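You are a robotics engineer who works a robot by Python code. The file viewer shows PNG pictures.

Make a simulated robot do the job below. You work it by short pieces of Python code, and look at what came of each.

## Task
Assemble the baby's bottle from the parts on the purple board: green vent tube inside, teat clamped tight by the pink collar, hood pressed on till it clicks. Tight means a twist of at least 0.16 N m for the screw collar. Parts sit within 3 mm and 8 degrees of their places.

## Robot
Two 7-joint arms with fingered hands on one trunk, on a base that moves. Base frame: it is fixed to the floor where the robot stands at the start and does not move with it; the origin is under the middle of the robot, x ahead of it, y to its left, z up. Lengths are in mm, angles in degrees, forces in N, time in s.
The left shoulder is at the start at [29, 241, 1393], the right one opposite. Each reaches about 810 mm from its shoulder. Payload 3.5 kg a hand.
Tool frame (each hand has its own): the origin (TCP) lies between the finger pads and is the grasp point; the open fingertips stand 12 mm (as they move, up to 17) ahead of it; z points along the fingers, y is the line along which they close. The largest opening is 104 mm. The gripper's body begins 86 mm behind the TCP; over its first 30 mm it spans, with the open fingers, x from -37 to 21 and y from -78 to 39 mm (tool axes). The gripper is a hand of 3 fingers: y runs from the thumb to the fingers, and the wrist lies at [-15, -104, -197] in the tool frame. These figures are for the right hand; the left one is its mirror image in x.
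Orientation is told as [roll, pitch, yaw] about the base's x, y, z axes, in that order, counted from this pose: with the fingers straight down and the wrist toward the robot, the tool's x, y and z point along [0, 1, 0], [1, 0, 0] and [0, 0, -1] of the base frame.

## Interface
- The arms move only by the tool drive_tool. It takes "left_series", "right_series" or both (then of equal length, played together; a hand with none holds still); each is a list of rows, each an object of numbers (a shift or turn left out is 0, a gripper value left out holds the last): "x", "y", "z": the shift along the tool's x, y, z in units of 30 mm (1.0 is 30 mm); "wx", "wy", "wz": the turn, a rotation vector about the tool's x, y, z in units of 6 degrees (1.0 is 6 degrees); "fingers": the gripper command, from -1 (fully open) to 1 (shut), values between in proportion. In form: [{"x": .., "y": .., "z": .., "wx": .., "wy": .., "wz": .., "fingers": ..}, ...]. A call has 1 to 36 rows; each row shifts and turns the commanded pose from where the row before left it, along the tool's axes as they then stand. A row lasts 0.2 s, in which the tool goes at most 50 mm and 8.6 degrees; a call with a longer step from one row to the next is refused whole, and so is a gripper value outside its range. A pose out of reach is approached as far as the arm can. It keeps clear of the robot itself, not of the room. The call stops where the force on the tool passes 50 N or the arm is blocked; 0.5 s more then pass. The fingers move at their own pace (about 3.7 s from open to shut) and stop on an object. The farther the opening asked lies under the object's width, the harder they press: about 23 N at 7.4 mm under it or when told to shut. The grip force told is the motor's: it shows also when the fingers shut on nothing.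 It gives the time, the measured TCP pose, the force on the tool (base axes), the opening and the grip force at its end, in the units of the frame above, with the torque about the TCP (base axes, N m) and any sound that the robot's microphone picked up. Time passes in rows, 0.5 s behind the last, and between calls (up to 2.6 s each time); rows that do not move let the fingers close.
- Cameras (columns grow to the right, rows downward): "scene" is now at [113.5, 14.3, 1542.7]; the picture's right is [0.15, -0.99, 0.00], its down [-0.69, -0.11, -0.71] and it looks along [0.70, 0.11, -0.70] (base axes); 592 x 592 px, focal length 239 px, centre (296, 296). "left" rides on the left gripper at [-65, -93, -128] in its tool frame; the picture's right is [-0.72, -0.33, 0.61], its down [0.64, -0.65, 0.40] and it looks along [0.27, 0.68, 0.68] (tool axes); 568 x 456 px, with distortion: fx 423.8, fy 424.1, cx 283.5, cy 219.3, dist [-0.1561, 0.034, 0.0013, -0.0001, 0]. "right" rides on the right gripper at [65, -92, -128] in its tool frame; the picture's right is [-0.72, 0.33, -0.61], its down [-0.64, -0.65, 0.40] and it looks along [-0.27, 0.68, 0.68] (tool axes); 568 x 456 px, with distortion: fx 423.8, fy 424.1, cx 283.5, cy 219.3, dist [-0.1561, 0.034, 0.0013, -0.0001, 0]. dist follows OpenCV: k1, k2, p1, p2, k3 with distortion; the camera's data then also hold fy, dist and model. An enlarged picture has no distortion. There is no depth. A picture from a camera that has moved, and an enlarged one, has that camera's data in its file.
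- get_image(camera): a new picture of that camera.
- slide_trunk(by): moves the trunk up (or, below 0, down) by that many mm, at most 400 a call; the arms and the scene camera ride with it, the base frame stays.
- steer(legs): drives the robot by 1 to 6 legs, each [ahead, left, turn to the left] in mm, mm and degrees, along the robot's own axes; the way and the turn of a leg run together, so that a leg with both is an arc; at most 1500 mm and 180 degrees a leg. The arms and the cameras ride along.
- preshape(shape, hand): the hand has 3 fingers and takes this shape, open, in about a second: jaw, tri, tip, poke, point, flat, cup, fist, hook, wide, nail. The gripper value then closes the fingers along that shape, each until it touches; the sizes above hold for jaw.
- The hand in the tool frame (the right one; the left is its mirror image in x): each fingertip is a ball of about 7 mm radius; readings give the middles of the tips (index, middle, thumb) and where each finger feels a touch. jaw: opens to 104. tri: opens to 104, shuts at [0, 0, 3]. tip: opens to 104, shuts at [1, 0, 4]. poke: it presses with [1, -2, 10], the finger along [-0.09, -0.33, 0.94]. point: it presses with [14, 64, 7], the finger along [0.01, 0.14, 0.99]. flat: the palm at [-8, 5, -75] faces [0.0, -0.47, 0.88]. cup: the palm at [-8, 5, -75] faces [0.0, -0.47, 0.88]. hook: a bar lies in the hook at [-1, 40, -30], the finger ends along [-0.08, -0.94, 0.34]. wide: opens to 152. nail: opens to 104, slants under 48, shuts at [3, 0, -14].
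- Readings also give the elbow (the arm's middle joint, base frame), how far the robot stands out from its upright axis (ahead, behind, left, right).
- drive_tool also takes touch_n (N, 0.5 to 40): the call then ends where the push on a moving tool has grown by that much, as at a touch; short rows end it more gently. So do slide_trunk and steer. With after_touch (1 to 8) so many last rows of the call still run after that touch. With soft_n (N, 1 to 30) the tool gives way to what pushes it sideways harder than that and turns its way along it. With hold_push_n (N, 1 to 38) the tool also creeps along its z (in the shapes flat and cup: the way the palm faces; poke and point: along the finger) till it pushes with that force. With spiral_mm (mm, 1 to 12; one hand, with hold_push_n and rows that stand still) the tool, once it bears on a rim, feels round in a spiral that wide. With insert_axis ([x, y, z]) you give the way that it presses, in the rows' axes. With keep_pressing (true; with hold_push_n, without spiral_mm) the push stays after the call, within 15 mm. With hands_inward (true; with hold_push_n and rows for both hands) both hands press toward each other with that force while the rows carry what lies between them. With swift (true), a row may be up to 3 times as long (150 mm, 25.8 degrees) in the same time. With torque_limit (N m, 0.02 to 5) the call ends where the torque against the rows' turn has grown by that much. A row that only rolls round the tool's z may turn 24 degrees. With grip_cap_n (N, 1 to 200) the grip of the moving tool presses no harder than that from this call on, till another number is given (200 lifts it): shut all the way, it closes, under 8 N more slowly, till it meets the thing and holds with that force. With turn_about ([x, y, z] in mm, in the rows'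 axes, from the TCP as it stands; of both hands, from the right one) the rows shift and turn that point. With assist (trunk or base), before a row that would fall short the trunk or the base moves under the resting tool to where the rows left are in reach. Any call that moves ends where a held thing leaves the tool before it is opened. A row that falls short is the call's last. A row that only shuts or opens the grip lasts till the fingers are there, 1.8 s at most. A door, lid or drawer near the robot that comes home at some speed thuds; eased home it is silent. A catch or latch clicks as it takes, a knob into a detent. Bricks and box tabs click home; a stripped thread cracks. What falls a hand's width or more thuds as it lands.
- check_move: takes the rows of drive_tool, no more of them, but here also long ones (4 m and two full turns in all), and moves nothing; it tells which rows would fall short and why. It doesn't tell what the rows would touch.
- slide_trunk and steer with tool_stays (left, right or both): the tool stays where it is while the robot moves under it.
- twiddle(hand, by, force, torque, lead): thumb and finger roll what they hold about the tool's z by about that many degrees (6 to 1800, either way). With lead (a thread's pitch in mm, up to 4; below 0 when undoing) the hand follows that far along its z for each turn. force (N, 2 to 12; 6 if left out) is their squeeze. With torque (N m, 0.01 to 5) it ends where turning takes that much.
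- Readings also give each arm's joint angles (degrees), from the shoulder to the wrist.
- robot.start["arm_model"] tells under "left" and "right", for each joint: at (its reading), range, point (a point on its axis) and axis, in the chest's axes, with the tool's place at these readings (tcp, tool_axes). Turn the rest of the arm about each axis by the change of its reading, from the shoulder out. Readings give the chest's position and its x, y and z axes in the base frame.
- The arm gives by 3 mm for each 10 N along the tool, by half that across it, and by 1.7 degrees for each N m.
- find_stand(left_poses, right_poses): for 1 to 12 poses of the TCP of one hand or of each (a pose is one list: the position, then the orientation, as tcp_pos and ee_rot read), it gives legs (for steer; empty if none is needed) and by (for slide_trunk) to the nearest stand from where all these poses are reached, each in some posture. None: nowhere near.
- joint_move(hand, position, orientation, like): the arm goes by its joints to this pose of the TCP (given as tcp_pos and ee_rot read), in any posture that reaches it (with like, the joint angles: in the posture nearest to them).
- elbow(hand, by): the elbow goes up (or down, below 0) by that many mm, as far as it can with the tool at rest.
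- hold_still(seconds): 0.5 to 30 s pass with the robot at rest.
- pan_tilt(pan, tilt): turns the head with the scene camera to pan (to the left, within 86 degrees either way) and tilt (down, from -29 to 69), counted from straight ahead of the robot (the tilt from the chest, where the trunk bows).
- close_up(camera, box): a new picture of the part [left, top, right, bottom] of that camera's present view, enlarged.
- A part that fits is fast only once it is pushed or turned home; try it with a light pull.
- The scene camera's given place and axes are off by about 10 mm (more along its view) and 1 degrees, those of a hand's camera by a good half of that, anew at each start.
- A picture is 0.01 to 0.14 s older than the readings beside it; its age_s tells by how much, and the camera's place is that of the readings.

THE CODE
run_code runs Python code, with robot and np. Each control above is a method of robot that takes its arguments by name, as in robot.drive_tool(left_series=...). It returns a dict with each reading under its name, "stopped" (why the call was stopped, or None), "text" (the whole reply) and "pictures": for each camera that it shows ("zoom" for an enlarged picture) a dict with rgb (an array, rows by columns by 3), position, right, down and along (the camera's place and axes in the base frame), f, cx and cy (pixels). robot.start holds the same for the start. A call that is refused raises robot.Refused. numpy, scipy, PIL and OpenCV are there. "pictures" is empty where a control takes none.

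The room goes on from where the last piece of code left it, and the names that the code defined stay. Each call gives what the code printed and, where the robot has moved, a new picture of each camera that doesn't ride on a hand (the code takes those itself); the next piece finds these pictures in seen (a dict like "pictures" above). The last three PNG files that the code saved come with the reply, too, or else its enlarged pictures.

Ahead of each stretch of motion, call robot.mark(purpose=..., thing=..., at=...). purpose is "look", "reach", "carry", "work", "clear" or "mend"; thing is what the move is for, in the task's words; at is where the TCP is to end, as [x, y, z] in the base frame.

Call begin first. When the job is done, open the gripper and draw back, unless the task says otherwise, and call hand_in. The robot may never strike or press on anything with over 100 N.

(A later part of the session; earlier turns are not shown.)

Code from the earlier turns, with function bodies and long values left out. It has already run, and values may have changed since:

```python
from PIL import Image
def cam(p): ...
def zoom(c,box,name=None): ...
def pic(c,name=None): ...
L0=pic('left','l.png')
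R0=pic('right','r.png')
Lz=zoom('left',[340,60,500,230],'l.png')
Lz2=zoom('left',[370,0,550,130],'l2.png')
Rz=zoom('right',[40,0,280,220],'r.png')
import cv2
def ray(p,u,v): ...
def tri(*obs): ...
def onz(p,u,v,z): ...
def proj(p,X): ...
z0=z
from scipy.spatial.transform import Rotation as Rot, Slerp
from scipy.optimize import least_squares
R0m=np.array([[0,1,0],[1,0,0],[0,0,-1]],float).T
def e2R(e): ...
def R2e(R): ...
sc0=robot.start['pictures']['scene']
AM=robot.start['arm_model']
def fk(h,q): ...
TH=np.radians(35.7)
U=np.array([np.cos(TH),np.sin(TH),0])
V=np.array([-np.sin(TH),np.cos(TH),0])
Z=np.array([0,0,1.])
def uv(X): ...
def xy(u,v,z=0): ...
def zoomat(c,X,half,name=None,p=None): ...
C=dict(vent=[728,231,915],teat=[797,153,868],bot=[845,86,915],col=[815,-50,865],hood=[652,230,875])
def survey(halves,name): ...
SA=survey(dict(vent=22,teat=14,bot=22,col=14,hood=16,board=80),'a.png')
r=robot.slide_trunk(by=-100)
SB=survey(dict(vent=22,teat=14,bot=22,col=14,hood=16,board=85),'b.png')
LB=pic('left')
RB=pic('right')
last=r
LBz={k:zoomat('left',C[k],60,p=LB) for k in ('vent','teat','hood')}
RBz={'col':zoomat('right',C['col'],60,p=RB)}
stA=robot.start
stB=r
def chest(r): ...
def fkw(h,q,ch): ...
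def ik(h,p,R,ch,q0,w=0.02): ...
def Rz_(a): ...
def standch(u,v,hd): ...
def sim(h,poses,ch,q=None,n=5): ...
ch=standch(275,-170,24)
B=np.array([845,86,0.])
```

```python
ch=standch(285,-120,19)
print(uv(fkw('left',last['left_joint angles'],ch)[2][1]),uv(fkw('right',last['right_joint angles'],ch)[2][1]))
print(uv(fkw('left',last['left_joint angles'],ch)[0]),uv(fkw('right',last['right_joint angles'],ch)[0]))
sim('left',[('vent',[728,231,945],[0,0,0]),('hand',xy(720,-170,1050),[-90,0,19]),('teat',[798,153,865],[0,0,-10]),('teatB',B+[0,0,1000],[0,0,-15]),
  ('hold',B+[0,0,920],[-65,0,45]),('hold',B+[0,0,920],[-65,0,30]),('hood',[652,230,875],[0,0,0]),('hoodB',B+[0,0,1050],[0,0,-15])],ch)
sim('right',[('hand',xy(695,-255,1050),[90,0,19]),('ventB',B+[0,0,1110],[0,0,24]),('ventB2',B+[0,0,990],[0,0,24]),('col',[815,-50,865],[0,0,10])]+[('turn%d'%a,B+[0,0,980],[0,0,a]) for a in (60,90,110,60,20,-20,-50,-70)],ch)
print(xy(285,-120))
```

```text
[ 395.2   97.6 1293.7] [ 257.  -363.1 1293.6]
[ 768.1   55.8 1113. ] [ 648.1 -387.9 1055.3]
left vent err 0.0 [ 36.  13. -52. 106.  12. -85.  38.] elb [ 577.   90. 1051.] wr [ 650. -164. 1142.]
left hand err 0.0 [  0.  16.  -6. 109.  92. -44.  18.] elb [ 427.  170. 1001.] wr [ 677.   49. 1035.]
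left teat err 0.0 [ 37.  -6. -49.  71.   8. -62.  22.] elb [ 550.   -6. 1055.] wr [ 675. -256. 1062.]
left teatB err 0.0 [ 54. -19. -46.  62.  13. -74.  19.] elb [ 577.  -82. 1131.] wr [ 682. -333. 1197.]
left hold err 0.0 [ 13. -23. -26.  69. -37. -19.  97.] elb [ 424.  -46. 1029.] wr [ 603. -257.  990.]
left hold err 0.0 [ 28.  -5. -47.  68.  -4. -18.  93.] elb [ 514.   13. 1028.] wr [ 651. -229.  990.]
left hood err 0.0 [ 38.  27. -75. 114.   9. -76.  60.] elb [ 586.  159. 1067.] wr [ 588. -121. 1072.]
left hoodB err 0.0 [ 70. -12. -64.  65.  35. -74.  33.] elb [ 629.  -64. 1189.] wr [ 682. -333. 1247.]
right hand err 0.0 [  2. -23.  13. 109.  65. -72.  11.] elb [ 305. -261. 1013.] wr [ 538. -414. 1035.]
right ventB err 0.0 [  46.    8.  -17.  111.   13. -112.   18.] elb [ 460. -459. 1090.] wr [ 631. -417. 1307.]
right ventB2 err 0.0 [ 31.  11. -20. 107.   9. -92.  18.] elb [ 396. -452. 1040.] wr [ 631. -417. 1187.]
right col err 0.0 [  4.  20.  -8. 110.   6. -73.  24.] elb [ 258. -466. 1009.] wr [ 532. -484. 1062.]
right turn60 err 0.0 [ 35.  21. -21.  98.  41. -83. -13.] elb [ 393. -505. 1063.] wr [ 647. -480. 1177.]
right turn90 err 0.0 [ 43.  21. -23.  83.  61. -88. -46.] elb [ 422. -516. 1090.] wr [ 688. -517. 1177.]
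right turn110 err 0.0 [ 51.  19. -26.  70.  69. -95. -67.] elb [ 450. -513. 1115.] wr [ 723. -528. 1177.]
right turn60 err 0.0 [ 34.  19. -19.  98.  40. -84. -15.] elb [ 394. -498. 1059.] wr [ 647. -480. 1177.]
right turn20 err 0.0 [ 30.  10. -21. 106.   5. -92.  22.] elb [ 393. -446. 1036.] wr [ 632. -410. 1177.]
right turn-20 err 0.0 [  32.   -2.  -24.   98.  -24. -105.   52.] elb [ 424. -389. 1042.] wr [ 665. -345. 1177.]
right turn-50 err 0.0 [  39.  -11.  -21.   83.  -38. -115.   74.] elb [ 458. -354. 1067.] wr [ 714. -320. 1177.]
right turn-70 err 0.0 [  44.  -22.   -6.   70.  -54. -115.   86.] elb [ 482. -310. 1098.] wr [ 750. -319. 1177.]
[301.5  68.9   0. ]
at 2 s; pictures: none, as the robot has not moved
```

```python
robot.mark(purpose='reach',thing='parts on the purple board',at=[756,74,1053])
r=robot.steer(legs=[[314,16,20]]);print(r['text']);last=r;stC=r
SC=survey(dict(vent=36,teat=22,bot=36,col=22,hood=26,board=135),'b.png')
LC=pic('left');RC=pic('right')
Image.fromarray(np.hstack([LC['rgb'],RC['rgb']])).save('c.png')
print(uv([*r['robot x, y, heading'][:2],0]),uv(r['right_elbow']),uv(r['left_elbow']))
```

```text
clock: 4.2
left_tcp_pos: [582.2, 504.8, 1111.2]
left_ee_rot: [0.1, 0.1, 20.6]
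left_wrist_force: [0.0, 0.2, 0.7]
left_ft_torque: [-0.01, 0.02, 0.01]
left_finger_gap: 103.9
left_gripper_force: 0.1
left_shape: jaw
left_fingertips: [[-6.0, 57.8, 2.4], [10.8, 59.5, 4.0], [0.0, -59.4, 1.6]]
left_joint angles: [29.3, 51.6, -6.2, 134.7, 49.6, -103.1, 37.9]
left_elbow: [280.2, 569.2, 1136.5]
right_tcp_pos: [755.4, 80.0, 1053.2]
right_ee_rot: [0.0, -0.1, 20.6]
right_wrist_force: [0.2, 0.3, 0.0]
right_ft_torque: [-0.01, 0.03, 0.01]
right_finger_gap: 104.1
right_gripper_force: 0.1
right_shape: jaw
right_fingertips: [[5.6, 57.3, 2.8], [-10.9, 59.1, 3.1], [0.1, -59.5, 2.0]]
right_joint angles: [22.8, -7.0, -13.0, 131.8, -11.7, -115.0, 5.4]
right_elbow: [529.2, -51.7, 1017.2]
trunk travel left (down, up): [-388.0, 366.0]
robot x, y, heading: [303.1, 76.5, 20.9]
stands out: [503.0, 240.0, 553.0, 299.0]
chest position: [326.5, 79.7, 1293.2]
chest axes: [[0.9336, 0.3518, -0.0683], [-0.3526, 0.9358, -0.0001], [0.0638, 0.0242, 0.9977]]
head pan, tilt: [8.9, 44.5]
[ 290.8 -114.7    0. ] [ 399.6 -350.8 1017.2] [ 559.7  298.7 1136.5]
at 4 s; pictures: scene, b.png, c.png
```

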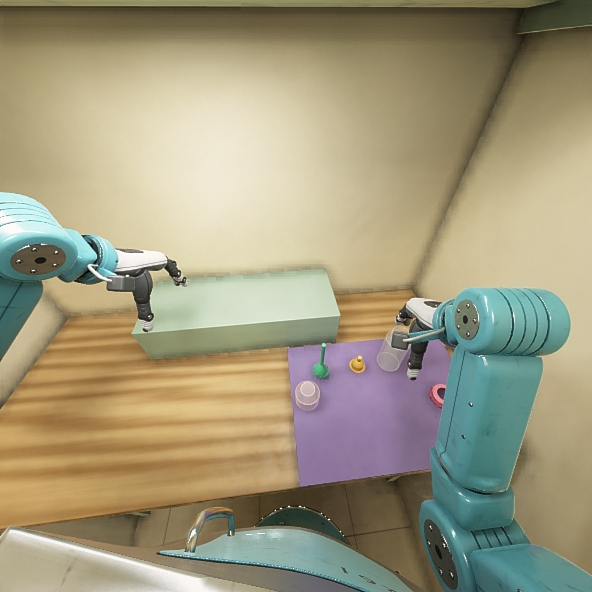

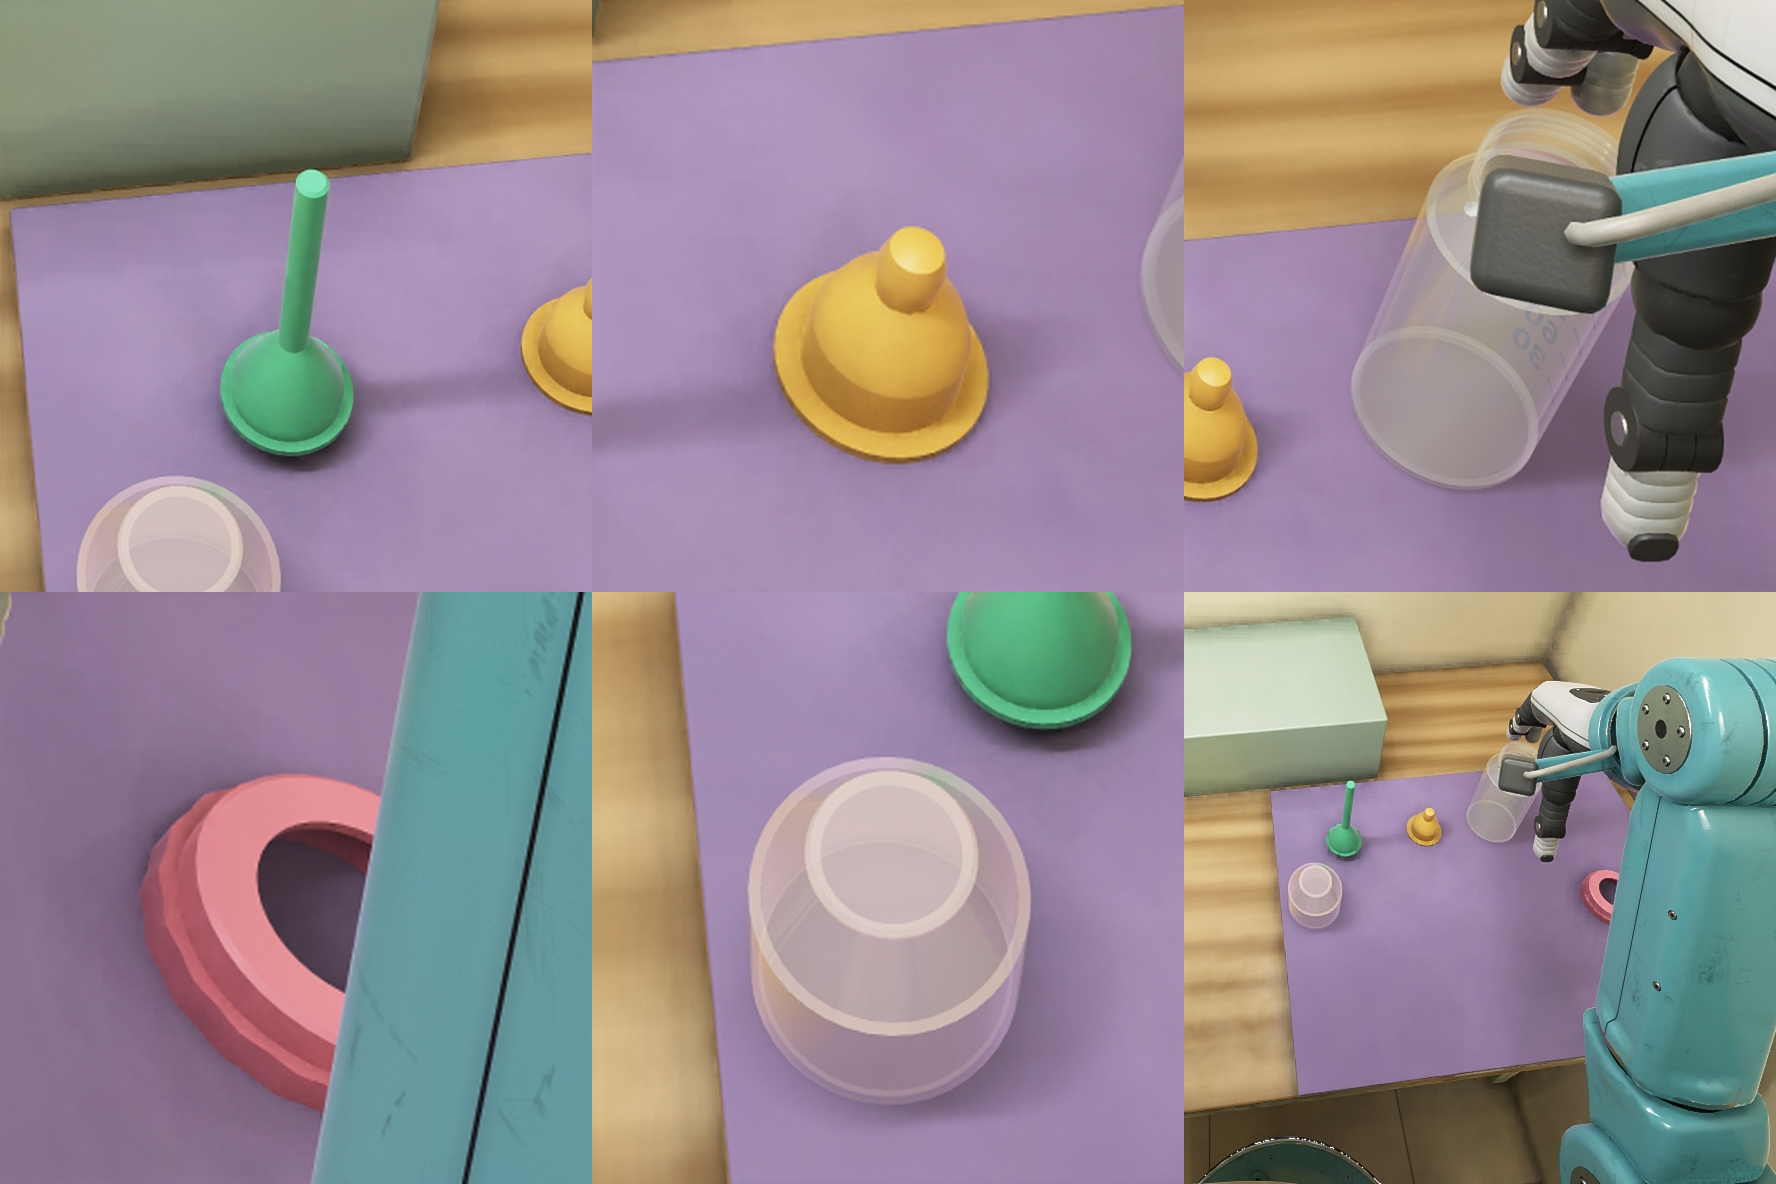

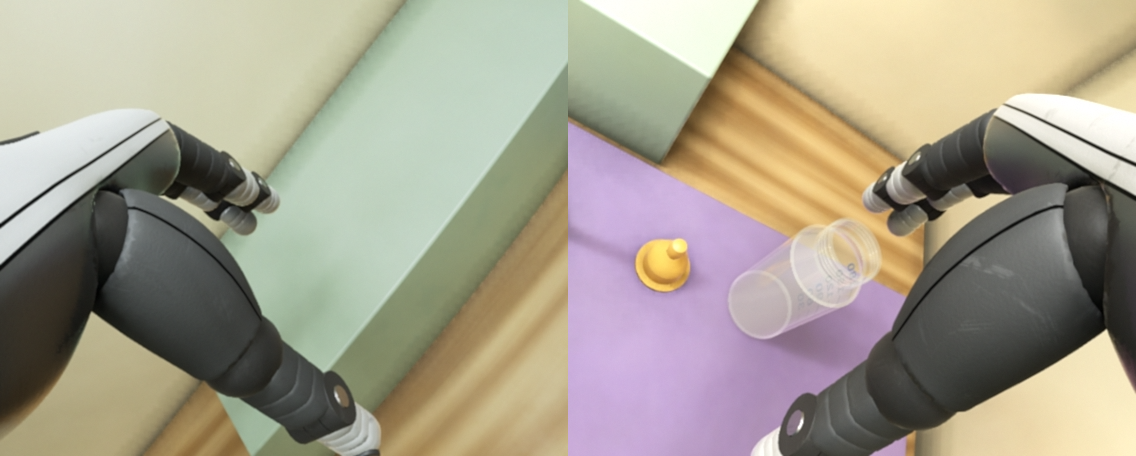

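```python
RCz={'teat':zoom('right',[45,225,145,305]),'bot':zoom('right',[150,210,322,348]),'box':zoom('right',[0,30,200,190])}
Image.fromarray(np.hstack([v['rgb'] for v in RCz.values()])).save('a.png')
Image.fromarray(np.hstack([LBz['vent']['rgb']])).save('b.png')
Image.fromarray(np.hstack([SA['board']['rgb'],SB['board']['rgb'],SC['board']['rgb']])).save('c.png')
def toolcam(p,r,h):
    R=e2R(r[h+'_ee_rot']);t=np.array(r[h+'_tcp_pos'])
    return (R.T@(p['position']-t)).round(1).tolist(),[(R.T@p[k]).round(4).tolist() for k in('right','down','along')]
for p,s in ((L0,stA),(LB,stB),(LC,stC)): print(toolcam(p,s,'left'))
for p,s in ((R0,stA),(RB,stB),(RC,stC)): print(toolcam(p,s,'right'))
```

```text
([-63.4, -93.9, -127.4], [[-0.718, -0.3264, 0.6148], [0.6424, -0.6508, 0.4047], [0.2679, 0.6856, 0.677]])
([-63.8, -94.2, -126.9], [[-0.7177, -0.3275, 0.6146], [0.6431, -0.6503, 0.4046], [0.2671, 0.6855, 0.6773]])
([-64.8, -93.2, -127.5], [[-0.7214, -0.3235, 0.6123], [0.6386, -0.6526, 0.4076], [0.2677, 0.6851, 0.6775]])
([64.5, -90.9, -129.5], [[-0.7199, 0.3269, -0.6123], [-0.6408, -0.6522, 0.4051], [-0.2669, 0.6839, 0.679]])
([63.0, -92.6, -129.0], [[-0.7212, 0.3256, -0.6114], [-0.6392, -0.653, 0.4061], [-0.267, 0.6838, 0.6792]])
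([64.4, -92.2, -129.7], [[-0.72, 0.3289, -0.6111], [-0.6401, -0.6551, 0.4014], [-0.2684, 0.6801, 0.6822]])
at 4 s; pictures: a.png, b.png, c.png
```

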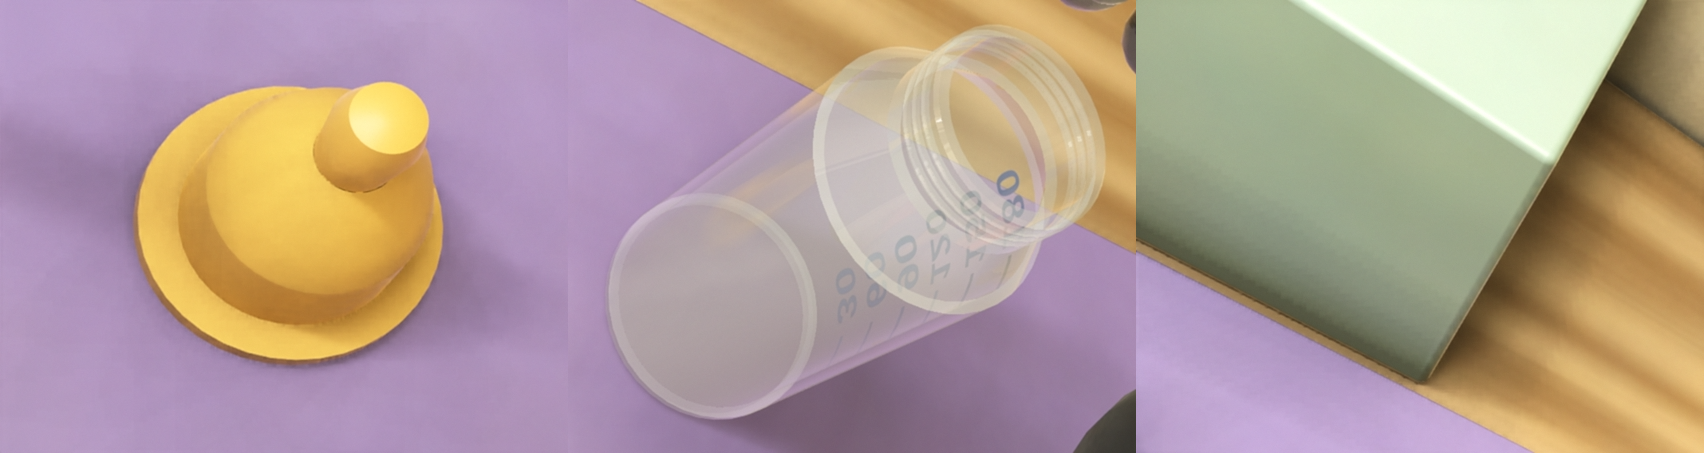

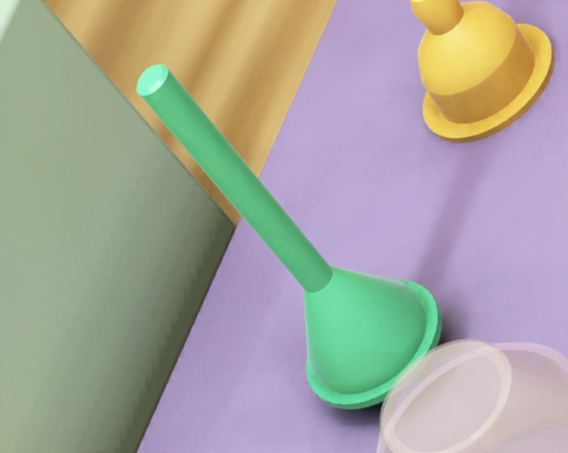

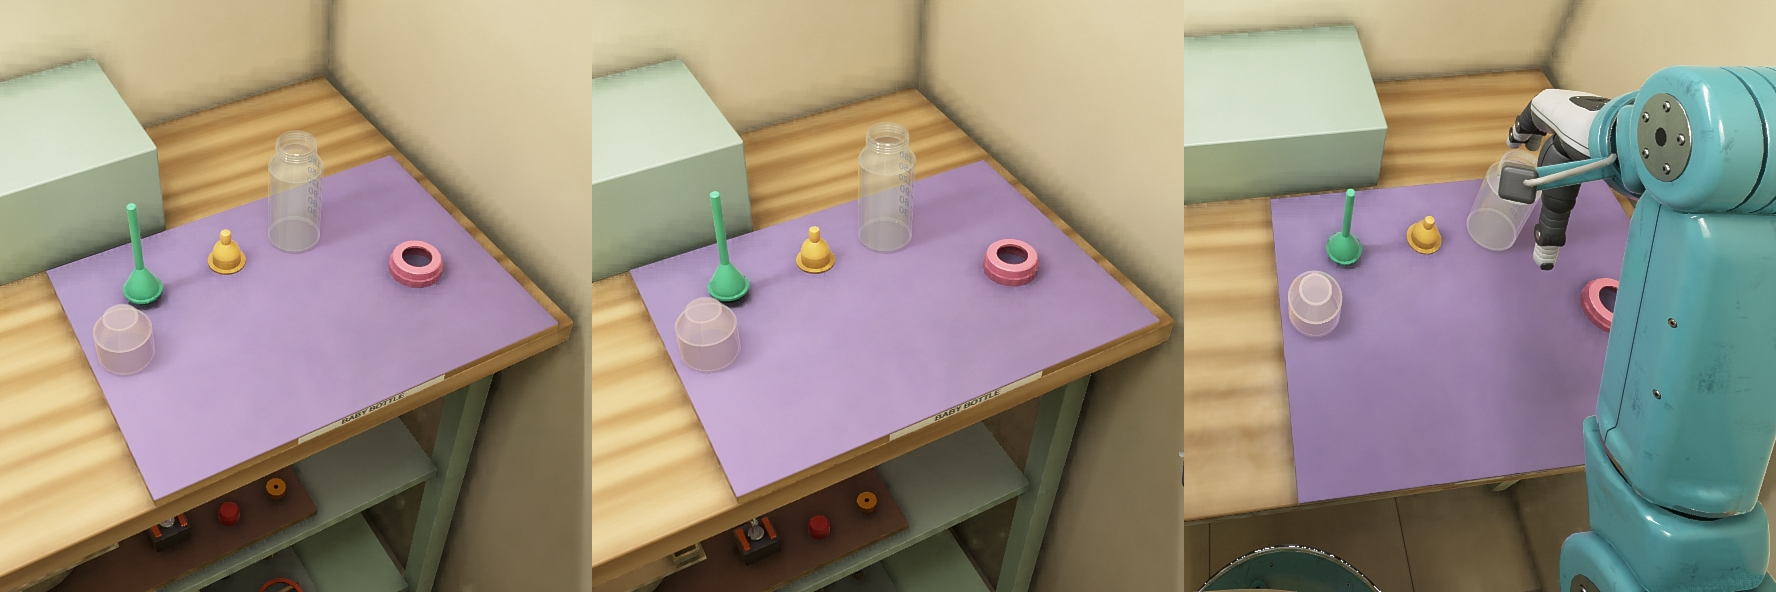

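```python
OBS=[]
def ob(p,c,s,**kw):
    for k,v in kw.items(): OBS.append((p,c,s,k,np.array(v,float)))
ob(SA['vent'],'scene','A',vent_tip=(276,125),vent_fl=(317.5,423));ob(SA['teat'],'scene','A',teat_tip=(294,229),teat_fl=(299,348))
ob(SA['bot'],'scene','A',bot_top=(307,110),bot_0=(298,449));ob(SA['col'],'scene','A',col_top=(315,285));ob(SA['hood'],'scene','A',hood_top=(286,216),hood_sh=(295,275))
ob(SB['vent'],'scene','B',vent_tip=(264,85),vent_fl=(316,439));ob(SB['teat'],'scene','B',teat_tip=(289,208),teat_fl=(295,346))
ob(SB['bot'],'scene','B',bot_top=(306,68),bot_0=(296,466));ob(SB['col'],'scene','B',col_top=(315,273));ob(SB['hood'],'scene','B',hood_top=(276,191),hood_sh=(286,257))
ob(SC['vent'],'scene','C',vent_tip=(312,184),vent_fl=(287,389),fl_0=(11,209));ob(SC['teat'],'scene','C',teat_tip=(325,250),teat_fl=(290,361))
ob(SC['bot'],'scene','C',bot_0=(260,409));ob(SC['hood'],'scene','C',hood_top=(300,262),hood_sh=(298,304))
ob(SA['board'],'scene','A',fl_0=(47,270),fr_0=(390,155),nr_0=(558,322),nl_0=(155,499))
ob(SB['board'],'scene','B',fl_0=(38,270),fr_0=(393,160),nr_0=(565,321),nl_0=(146,497))
ob(SC['board'],'scene','C',fl_0=(86,199),nl_0=(114,502))
ob(Lz,'left','A',vent_tip=(125,166),teat_tip=(248,101),hood_top=(271,326),hood_sh=(286,344),fl_0=(63,400),teat_fl=(275,143))
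ob(Lz2,'left','A',col_top=(435,54),bot_top=(97,74),bot_0=(189,250),fr_0=(170,38),teat_tip=(112,330))
ob(LBz['vent'],'left','B',vent_tip=(152,79));ob(LBz['teat'],'left','B',teat_tip=(244,191),teat_fl=(303,280));ob(LBz['hood'],'left','B',hood_top=(231,170),hood_sh=(266,212))
ob(Rz,'right','A',col_top=(375,215),bot_0=(242,75),fr_0=(436,103),nr_0=(478,405));ob(RBz['col'],'right','B',col_top=(299,192))
ob(RCz['teat'],'right','C',teat_tip=(389,118),teat_fl=(290,223));ob(RCz['bot'],'right','C',bot_0=(142,307),bot_top=(451,119),bot_sh=(360,181))
P={'z0':850.}
for k,v in dict(vent=(728,231),teat=(798,153),bot=(845,86),col=(815,-50),hood=(652,230),fl=(750,345),fr=(1010,-20),nr=(760,-203),nl=(495,162)).items(): P[k+'.x'],P[k+'.y']=v
P.update({'vent_tip':125,'vent_fl':14,'teat_tip':42,'teat_fl':2,'bot_top':130,'bot_sh':100,'col_top':20,'hood_top':55,'hood_sh':38})
def g(P,k,n): return np.array([P.get(f'{k}{i}',0.) for i in range(n)])
def cc(p,c,s=None,P_=None):
    P_=P if P_ is None else P_
    Rc=np.stack([p['right'],p['down'],p['along']],1);Uu,_,Vt=np.linalg.svd(Rc);Rc=Uu@Vt
    m=g(P_,'m.'+c,6)+(g(P_,f'v.{c}.{s}.',6) if s else 0)
    R=Rc@Rot.from_rotvec(np.radians(m[3:])).as_matrix()
    q=dict(p);q.update(position=p['position']+Rc@m[:3],right=R[:,0],down=R[:,1],along=R[:,2]);return q
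def lm(P,k):
    o,t=k.split('_');return np.array([P[o+'.x'],P[o+'.y'],P['z0']+(0 if t=='0' else P[k])])
SIG={}
def addview(c,s):
    for i in range(6):
        P.setdefault(f'm.{c}{i}',0.);SIG[f'm.{c}{i}']=([8,8,14,.8,.8,.8][i])*(1 if c=='scene' else .6)
        P.setdefault(f'v.{c}.{s}.{i}',0.);SIG[f'v.{c}.{s}.{i}']=.7 if i<3 else .1
for o in OBS: addview(o[1],o[2])
def solve(fun,keys,**kw):
    def f(x):
        Q=dict(P);Q.update(zip(keys,x));return np.r_[fun(Q),[Q[k]/SIG[k] for k in keys if k in SIG]]
    s=least_squares(f,[P[k] for k in keys],**kw);P.update(zip(keys,s.x))
    sd=np.sqrt(np.diag(np.linalg.pinv(s.jac.T@s.jac)));return s,dict(zip(keys,sd))
def fpts(Q): return np.concatenate([(proj(cc(p,c,s,Q),lm(Q,k))[0]-m)/1.5 for p,c,s,k,m in OBS])
s,sd=solve(fpts,list(P),loss='soft_l1')
for k in P:
    if not k.startswith('v.'): print(k,round(P[k],2),round(sd[k],2),end=' | ')
print();print((fpts(P)*1.5).round(1))
print({k:round(P[k],2) for k in P if k.startswith('v.')})
```

```text
z0 865.24 6.9 | vent.x 719.12 5.44 | vent.y 229.56 4.18 | teat.x 783.63 5.88 | teat.y 153.6 4.53 | bot.x 834.58 6.32 | bot.y 86.78 4.84 | col.x 802.53 6.81 | col.y -47.97 5.14 | hood.x 642.41 5.12 | hood.y 227.73 3.96 | fl.x 740.16 5.26 | fl.y 342.98 4.18 | fr.x 995.42 7.57 | fr.y -11.81 5.67 | nr.x 745.32 7.02 | nr.y -191.83 5.57 | nl.x 490.59 4.82 | nl.y 162.67 3.9 | vent_tip 124.6 1.53 | vent_fl 12.37 1.48 | teat_tip 41.9 1.08 | teat_fl 1.14 1.06 | bot_top 129.09 0.93 | bot_sh 97.69 1.06 | col_top 17.77 1.61 | hood_top 52.9 1.49 | hood_sh 34.15 1.49 | m.scene0 5.18 4.38 | m.scene1 0.33 4.09 | m.scene2 4.4 5.91 | m.scene3 0.15 0.18 | m.scene4 -0.56 0.23 | m.scene5 0.31 0.23 | m.left0 -4.76 4.35 | m.left1 1.06 3.14 | m.left2 -8.59 5.98 | m.left3 0.32 0.27 | m.left4 0.19 0.25 | m.left5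 -0.38 0.25 | m.right0 -0.29 3.7 | m.right1 3.51 4.46 | m.right2 7.48 7.12 | m.right3 0.23 0.27 | m.right4 -0.05 0.27 | m.right5 -0.02 0.25 | 
[-0.8  0.6  0.4  0.2 -0.2 -0.1  0.2  0.1  0.5  0.2  0.  -0.5  0.2 -0.3 -0.5  0.5  0.4 -2.  -0.6 -0.1  0.6 -1.  -0.2 -1.2  0.8  0.4  0.1  0.9 -0.4 -0.1 -0.4
  0.4 -0.8 -0.2  1.7  1.3  0.8 -0.6  0.2  1.3 -0.2 -0.2  1.1 -0.2 -0.6  0.3 -1.1 -0.2 -0.2  0.2 -0.4 -0.5 -0.7  1.1  0.   0.2 -0.3  1.1 -0.4  0.6 -0.4  0.1
 -1.9 -0.3  1.8 -0.8 -0.7 -1.2  0.5  0.3  1.1  0.5 -0.3  0.5 -0.5  0.3  0.2  0.3 -0.1  0.3  0.2 -1.1  0.2  1.2  0.1 -0.  -1.8 -0.7  0.7  0.5  0.2 -0.8  0.7
 -0.4 -0.   0.2  0.2 -0.1 -0.5  0.4  0.2 -0.6 -0.   0.   0.4  0.7 -0.8  1.8 -0.2  0.  -0.4 -0.6  0.1 -0.3 -3.5  0.6  2.  -0.9 -0.2 -0.8  2.1  6.5 -0.6 -1.1]
{'v.scene.A.0': np.float64(-0.03), 'v.scene.A.1': np.float64(-0.04), 'v.scene.A.2': np.float64(-0.09), 'v.scene.A.3': np.float64(0.03), 'v.scene.A.4': np.float64(0.01), 'v.scene.A.5': np.float64(0.01), 'v.scene.B.0': np.float64(0.02), 'v.scene.B.1': np.float64(0.01), 'v.scene.B.2': np.float64(0.14), 'v.scene.B.3': np.float64(0.0), 'v.scene.B.4': np.float64(0.0), 'v.scene.B.5': np.float64(-0.02), 'v.scene.C.0': np.float64(0.05), 'v.scene.C.1': np.float64(0.04), 'v.scene.C.2': np.float64(-0.04), 'v.scene.C.3': np.float64(-0.03), 'v.scene.C.4': np.float64(-0.03), 'v.scene.C.5': np.float64(0.02), 'v.left.A.0': np.float64(-0.03), 'v.left.A.1': np.float64(0.15), 'v.left.A.2': np.float64(-0.09), 'v.left.A.3': np.float64(0.01), 'v.left.A.4': np.float64(0.03), 'v.left.A.5': np.float64(0.0), 'v.left.B.0': np.float64(-0.04), 'v.left.B.1': np.float64(-0.13), 'v.left.B.2': np.float64(0.05), 'v.left.B.3': np.float64(0.0), 'v.left.B.4': np.float64(-0.02), 'v.left.B.5': np.float64(-0.02), 'v.right.A.0': np.float64(-0.28), 'v.right.A.1':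 np.float64(0.44), 'v.right.A.2': np.float64(0.15), 'v.right.A.3': np.float64(-0.18), 'v.right.A.4': np.float64(-0.05), 'v.right.A.5': np.float64(-0.06), 'v.right.B.0': np.float64(0.12), 'v.right.B.1': np.float64(-0.2), 'v.right.B.2': np.float64(-0.07), 'v.right.B.3': np.float64(0.04), 'v.right.B.4': np.float64(0.02), 'v.right.B.5': np.float64(0.01), 'v.right.C.0': np.float64(0.15), 'v.right.C.1': np.float64(-0.12), 'v.right.C.2': np.float64(-0.04), 'v.right.C.3': np.float64(0.07), 'v.right.C.4': np.float64(0.03), 'v.right.C.5': np.float64(0.04)}
at 4 s; pictures: none, as the robot has not moved
```

```python
def pose(r,h): return np.array(r[h+'_tcp_pos'],float),e2R(r[h+'_ee_rot'])
def tips(r,h):
    t,R=pose(r,h);return np.array(r[h+'_fingertips'])@R.T+t
def drawballs(p,X,rad=7,img=None,col=(255,0,0)):
    im=np.ascontiguousarray(p['rgb'].copy() if img is None else img)
    for x in np.atleast_2d(X):
        u,v=proj(p,x)[0];d=(x-p['position'])@p['along']
        cv2.circle(im,(int(u*16),int(v*16)),int(16*rad*p['f']/d),col,1,cv2.LINE_AA,4);cv2.circle(im,(int(u),int(v)),1,col,-1)
    return im
def sheet(ims,name,n=3):
    H=max(i.shape[0] for i in ims);W=max(i.shape[1] for i in ims);rows=(len(ims)+n-1)//n
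    o=np.zeros((H*rows,W*min(n,len(ims)),3),np.uint8)
    for k,i in enumerate(ims): o[k//n*H:k//n*H+i.shape[0],k%n*W:k%n*W+i.shape[1]]=i
    Image.fromarray(o).save(name)
FT={}
for h,pp in (('left',LC),('right',RC)):
    T=tips(last,h);ims=[]
    for nm,X in (('f',T[:2].mean(0)),('t',T[2])):
        FT[h,'scene',nm]=z=zoomat('scene',X,22,p=SC['full']);ims.append(drawballs(cc(z,'scene','C'),T))
    for nm,X in (('f',T[:2].mean(0)),('t',T[2])):
        FT[h,h,nm]=z=zoomat(h,X,70,p=pp);ims.append(drawballs(z,T,img=drawballs(cc(z,h),T),col=(0,0,255)))
    sheet(ims,h+'.png',2)
```

```text
at 4 s; pictures: left.png, right.png
```

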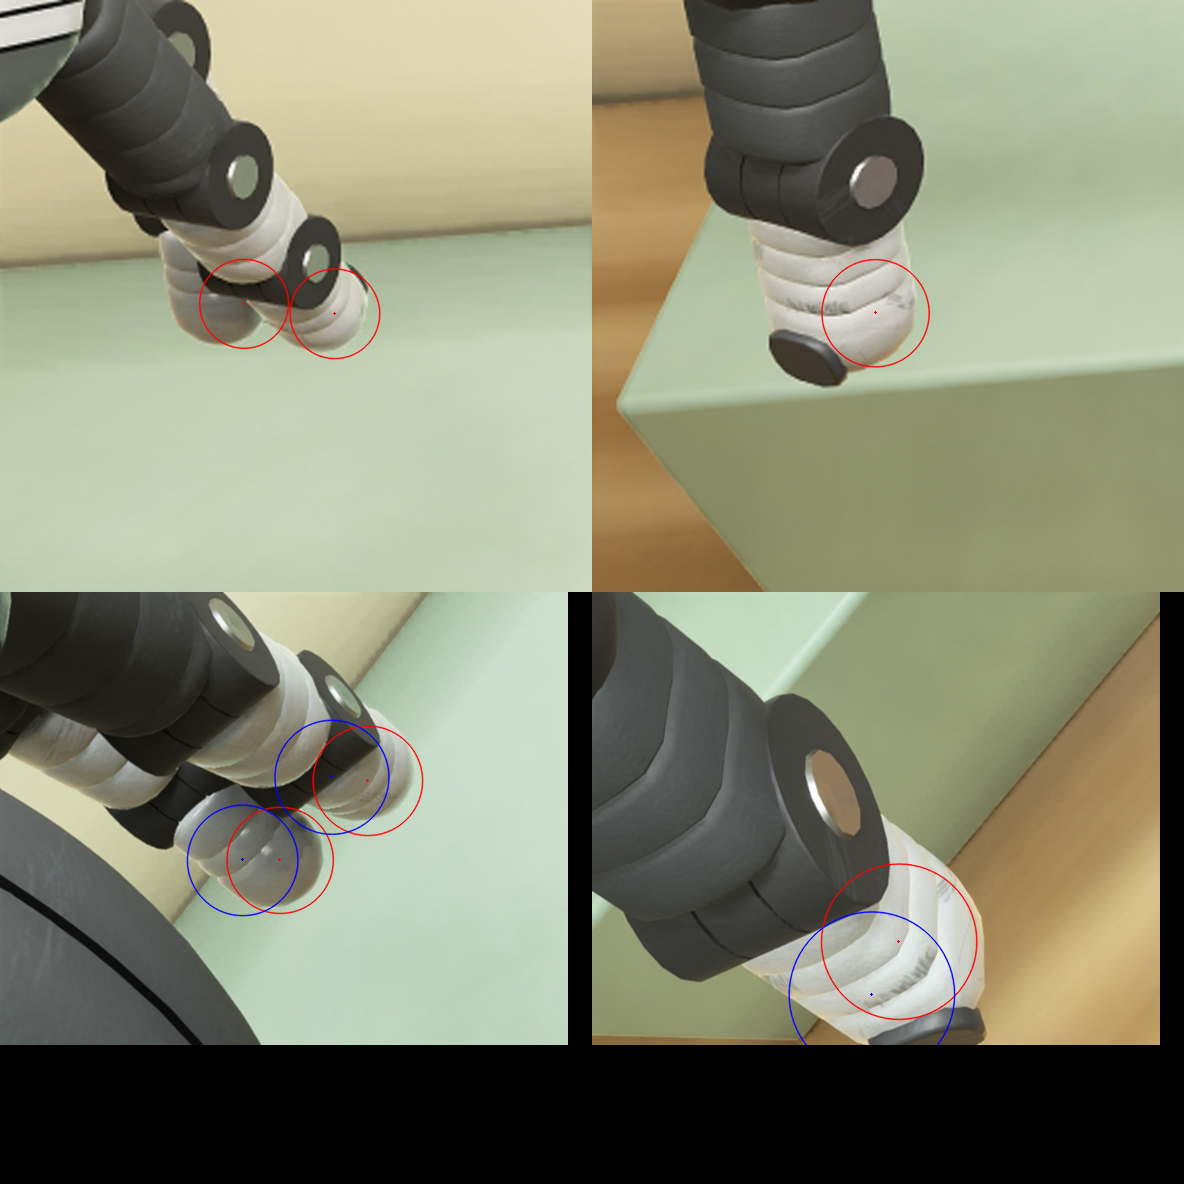

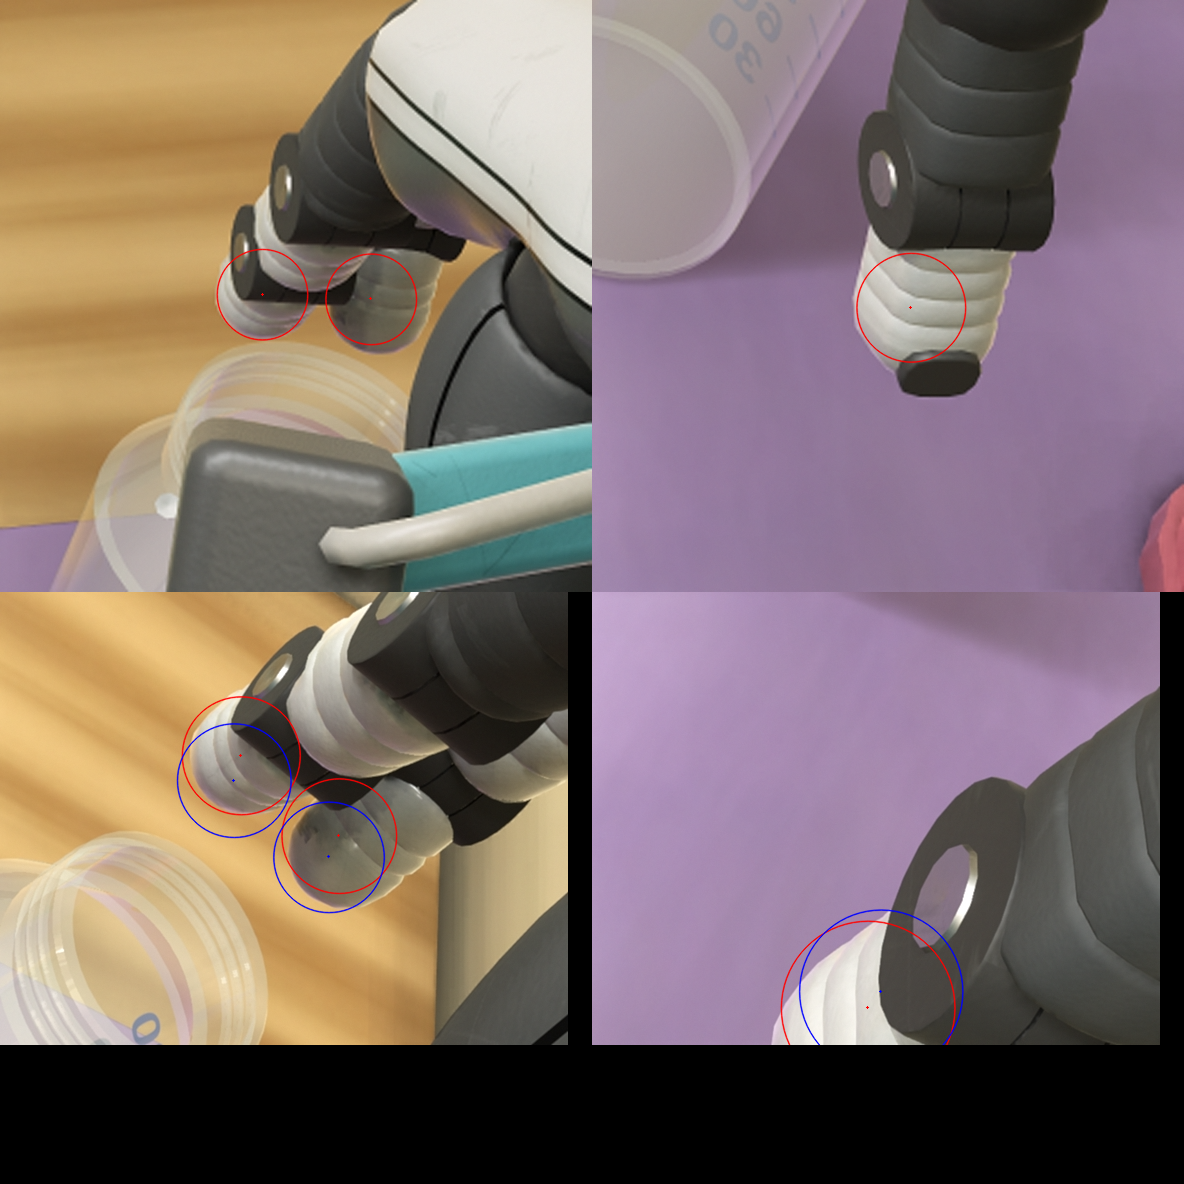

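```python
ST={'A':stA,'B':stB,'C':stC}
REP={('left','A'):L0,('left','B'):LB,('left','C'):LC,('right','A'):R0,('right','B'):RB,('right','C'):RC}
def orth(R): a,_,b=np.linalg.svd(R);return a@b
def camR(p): return orth(np.stack([p['right'],p['down'],p['along']],1))
def rv(a): return cv2.Rodrigues(np.radians(np.array(a,float)))[0]
def lg(R): return np.degrees(Rot.from_matrix(R).as_rotvec())
NOM={'left':(np.array([-64.3,-93.5,-127.5]),orth(np.array([[-0.719,-0.326,0.614],[0.6414,-0.651,0.4056],[0.2676,0.685,0.6773]]).T)),
     'right':(np.array([64.3,-92,-129]),orth(np.array([[-0.720,0.327,-0.6116],[-0.640,-0.653,0.404],[-0.2674,0.6826,0.680]]).T))}
def hpose(Q,h,s):
    t,R=pose(ST[s],h);d=g(Q,f'v.{h}.{s}.',6);return t+d[:3],rv(d[3:])@R
def cc(p,c,s=None,Q=None):
    Q=P if Q is None else Q;m=g(Q,'m.'+c,6)
    if c=='scene':
        Rc=camR(p);m=m+(g(Q,f'v.{c}.{s}.',6) if s else 0);pos=p['position']+Rc@m[:3];R=Rc@rv(m[3:])
    else:
        t,Rh=hpose(Q,c,s);n,Rn=NOM[c];pos=t+Rh@(n+Rn@m[:3]);R=Rh@Rn@rv(m[3:])
    q=dict(p);q.update(position=pos,right=R[:,0],down=R[:,1],along=R[:,2]);return q
def addview(c,s):
    for i in range(6):
        P.setdefault(f'm.{c}{i}',0.);SIG[f'm.{c}{i}']=([7,7,12,.7,.7,.7][i])*(1 if c=='scene' else .6)
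        P.setdefault(f'v.{c}.{s}.{i}',0.);SIG[f'v.{c}.{s}.{i}']=.5 if i<3 else .08
        if c!='scene': P.setdefault(f'n.{c}{i}',0.);SIG[f'n.{c}{i}']=1 if i<3 else .2
for k in list(P):
    if k.startswith('v.'): P[k]=0.
for c in ('scene','left','right'):
    for s in 'ABC': addview(c,s)
def frep(Q):
    o=[]
    for (h,s),p in REP.items():
        if f'v.{h}.{s}.0' not in Q: continue
        t,Rh=hpose(Q,h,s);n,Rn=NOM[h];m=g(Q,'n.'+h,6)
        o+=[(t+Rh@(n+Rn@m[:3])-p['position'])/.6,lg(Rh@Rn@rv(m[3:])@camR(p).T)/.1]
    return np.concatenate(o)
HOB=[]
def hob(p,c,s,h,**kw):
    for k,v in kw.items(): HOB.append((p,c,s,h,k,np.array(v,float)))
hob(FT['left','scene','f'],'scene','C','left',dip=(315,263),pip=(243,177),t0=(322,305),t1=(214,300));hob(FT['left','scene','t'],'scene','C','left',thp=(281,182),t2=(248,305))
hob(FT['left','left','f'],'left','C','left',dip=(342,104),pip=(232,31),t0=(355,172),t1=(265,261));hob(FT['left','left','t'],'left','C','left',thp=(241,200),t2=(288,363))
hob(FT['right','scene','f'],'scene','C','right',dip=(241,249),pip=(282,184),t0=(263,293),t1=(384,305));hob(FT['right','scene','t'],'scene','C','right',thp=(291,178),t2=(336,310))
hob(FT['right','right','f'],'right','C','right',dip=(273,83),t0=(248,166),t1=(346,259));hob(FT['right','right','t'],'right','C','right',thp=(354,304))
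for k,v in dict(dip=(13,57,-8),pip=(13,52,-25),thp=(10,-58,-15)).items():
    for i in range(3): P[f'{k}{i}']=float(v[i])
TIP0=np.array([[5.8,57.5,2.6],[-10.85,59.3,3.6],[0,-59.45,1.8]])
def fhand(Q):
    o=[]
    for p,c,s,h,k,m in HOB:
        ball=k in('t0','t1','t2')
        x=(TIP0[int(k[1])] if ball else g(Q,k,3))*([1,1,1] if h=='right' else [-1,1,1])
        t,R=hpose(Q,h,s);q=cc(p,c,s,Q);X=t+R@x
        o.append((proj(q,X)[0]-m)*((X-q['position'])@q['along'])/q['f']/((2. if k=='t2' else 1.2) if ball else .3))
    return np.concatenate(o)
fall=lambda Q:np.r_[fpts(Q),frep(Q),fhand(Q)]
s,sd=solve(fall,list(P),loss='soft_l1')
def show(sd):
    for k in sd:
        if not k.startswith(('v.','n.')): print(k,round(P[k],2),round(sd[k],2),end=' | ')
    print()
show(sd);print(fhand(P));print(frep(P));print(np.abs(fpts(P)).max())
```

```text
z0 859.73 2.27 | vent.x 723.36 1.69 | vent.y 230.4 0.56 | teat.x 788.15 1.75 | teat.y 154.43 0.58 | bot.x 839.52 1.99 | bot.y 87.5 0.65 | col.x 807.48 2.26 | col.y -47.62 0.83 | hood.x 646.7 1.36 | hood.y 228.57 0.5 | fl.x 744.65 1.69 | fl.y 344.37 0.95 | fr.x 1001.18 2.79 | fr.y -11.17 1.22 | nr.x 750.33 2.48 | nr.y -192.08 1.47 | nl.x 494.52 1.44 | nl.y 163.09 1.03 | vent_tip 125.14 1.23 | vent_fl 12.68 1.33 | teat_tip 42.22 1.01 | teat_fl 1.36 1.01 | bot_top 129.4 0.66 | bot_sh 97.88 0.89 | col_top 17.73 1.48 | hood_top 52.91 1.24 | hood_sh 34.07 1.26 | m.scene0 7.01 1.46 | m.scene1 1.52 1.44 | m.scene2 9.37 1.29 | m.scene3 0.2 0.14 | m.scene4 -0.66 0.12 | m.scene5 0.28 0.09 | m.left0 -2.83 0.72 | m.left1 1.85 0.73 | m.left2 -4.37 1.69 | m.left3 0.29 0.14 | m.left4 0.05 0.14 | m.left5 -0.34 0.14 | m.right0 -1.47 0.68 | m.right1 2.91 0.67 | m.right2 12.63 1.85 | m.right3 0.2 0.15 | m.right4 0.02 0.14 | m.right5 -0.13 0.15 | dip0 14.05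 0.89 | dip1 52.98 1.76 | dip2 -11.62 1.66 | pip0 16.1 0.92 | pip1 44.39 1.75 | pip2 -35.37 1.61 | thp0 9.73 1.02 | thp1 -53.0 1.39 | thp2 -18.37 1.84 | 
[-0.   0.1  0.1 -0.2 -1.5  0.6  0.6 -0.5  0.1 -0.1  0.2  0.5 -0.  -0.2 -0.1 -0.   0.3  0.8  0.2 -0.4 -0.1  0.3  0.8 -0.2  0.2 -0.1 -0.   0.3  0.5 -0.  -0.9
 -0.5  0.1 -0.  -0.4  0.4 -0.2  0.   0.4  0.   0.3 -0.7 -0.2 -0.1]
[ 0.2 -0.5 -0.1 -0.5 -0.1  0.2  0.5 -0.4  0.3 -0.4 -0.2  0.5 -1.   0.6 -0.1  0.9  0.7 -0.8 -1.3 -0.3 -0.4 -0.1  1.6 -0.3  0.5  1.1  0.4 -0.3  0.1  0.2  0.5
 -0.2 -0.2  0.8 -1.3  0.1]
4.693236138679613
at 4 s; pictures: none, as the robot has not moved
```

```python
CMD={h:hpose(P,h,'C') for h in ('left','right')}
GAP={'left':104,'right':104}
def asR(e): return e2R(e) if np.shape(e)==(3,) else np.array(e)
def dense(h,way,blend=0.12):
    ps=[CMD[h][0]]+[np.array(w[0],float) for w in way];Rs=[CMD[h][1]]
    for w in way: Rs.append(Rs[-1] if w[1] is None else asR(w[1]))
    return ps,Rs
def plan(h,way,vmax=42,wmax=8,n=None,ease=True):
    ps,Rs=dense(h,way)
    c=[max(np.linalg.norm(ps[i+1]-ps[i])/vmax,np.linalg.norm(lg(Rs[i].T@Rs[i+1]))/wmax,1e-3) for i in range(len(way))]
    s=np.r_[0,np.cumsum(c)];need=int(np.ceil(s[-1]+(1.3 if ease and s[-1]>1 else 0)))
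    n=max(n or 0,need,1);w=np.ones(n)
    if ease and n>=4: w[[0,-1]]=.5;w[[1,-2]]=.85
    t=np.clip(np.cumsum(w)/w.sum()*s[-1],0,s[-1]);sl=Slerp(s,Rot.from_matrix(Rs))
    return [(np.array([np.interp(x,s,np.array(ps)[:,k]) for k in range(3)]),sl(x).as_matrix()) for x in t]
def rows(h,path,gap=None):
    p,R=CMD[h];o=[]
    for i,(q,S) in enumerate(path):
        d=R.T@(q-p)/30;w=lg(R.T@S)/6;r=dict(zip(('x','y','z','wx','wy','wz'),map(float,np.r_[d,w])))
        gi=gap[min(i,len(gap)-1)] if isinstance(gap,(list,tuple)) else gap
        if gi is not None: r['fingers']=float(np.clip(1-gi/52,-1,1))
        o.append(r);p,R=q,S
    return o
def brief(r,hs=('left','right')):
    print('t',r['clock'],'stopped:',r['stopped'])
    std=set(robot.start)
    for h in hs:
        t,R=pose(r,h)
        print(' ',h,t,r[h+'_ee_rot'],'dcmd',t-CMD[h][0],lg(R@CMD[h][1].T),'F',r[h+'_wrist_force'],'T',r[h+'_ft_torque'],'gap',r[h+'_finger_gap'],'grip',r[h+'_gripper_force'])
        print('     q',r[h+'_joint angles'],'elbow uv',uv(r[h+'_elbow']),'tips',r[h+'_fingertips'])
    print('  chest',r['chest position'])
    for l in r['text'].split('\n'):
        if l.split(':')[0] not in std: print('  *',l)
def go(left=None,right=None,gl=None,gr=None,check=False,n=None,vmax=42,wmax=8,ease=True,quiet=False,**kw):
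    global last
    W={h:w for h,w in (('left',left),('right',right)) if w is not None};G={'left':gl,'right':gr}
    n=max([len(plan(h,w,vmax,wmax,n,ease)) for h,w in W.items()]);paths={h:plan(h,w,vmax,wmax,n,ease) for h,w in W.items()}
    a={h+'_series':rows(h,paths[h],G[h]) for h in W}
    if check: print(n,'rows:',robot.check_move(**a)['text']);return
    r=robot.drive_tool(**a,**kw);last=r
    for h in W: CMD[h]=paths[h][-1]
    if not quiet or r['stopped']: brief(r,list(W))
    for h in W:
        if r['stopped'] or np.linalg.norm(pose(r,h)[0]-CMD[h][0])>3.5 or 'hold_push_n' in kw or 'soft_n' in kw: CMD[h]=pose(r,h)
    return r
def station(s,hs):
    ST[s]=last;out={}
    for h in hs:
        out[h]=pic(h);addview(h,s)
        if h!='scene': REP[h,s]=out[h]
    return out
def base(o,z=0): return np.array([P[o+'.x'],P[o+'.y'],P['z0']+z])
Rv=e2R([0,0,10]);tgt=base('vent',150)-Rv@[2,0,0]
go(left=[(tgt,Rv)],check=True)
robot.mark(purpose='reach',thing='green vent tube',at=(tgt-[0,0,65]).tolist())
go(left=[(tgt,Rv)],gl=40)
D=station('D',['left','scene'])
LDz={k:zoomat('left',base(k,zz),hf,p=D['left']) for k,zz,hf in (('vent',60,130),('hood',25,80))}
LDz['tip']=zoomat('left',base('vent',135),90,p=D['left'])
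sheet([D['left']['rgb']]+[v['rgb'] for v in LDz.values()],'a.png',2)
```

```text
10 rows: every row is in reach
left fingertips at the last pose, as now bent (base frame): [[781.0, 233.0, 1007.0], [779.0, 250.0, 1006.0], [665.0, 219.0, 1008.0]]
t 6.7 stopped: None
  left [ 724.   229.3 1012. ] [-0.1, -0.2, 9.9] dcmd [0.3 0.9 2.3] [-0.1 -0.2 -0.1] F [0.8, -0.4, 0.1] T [-0.01, 0.01, -0.04] gap 38.7 grip 0.0
     q [49.0, 11.1, -58.9, 110.5, 16.4, -99.2, 54.3] elbow uv [ 617.5   75.5 1092.2] tips [[-6.7, 27.5, 3.7], [11.5, 27.0, 4.5], [-0.2, -28.7, 3.0]]
  chest [326.3, 79.5, 1293.3]
  * left joints allow a turn about the tool's z of: [210.0, -30.0]
at 7 s; pictures: scene, a.png
```

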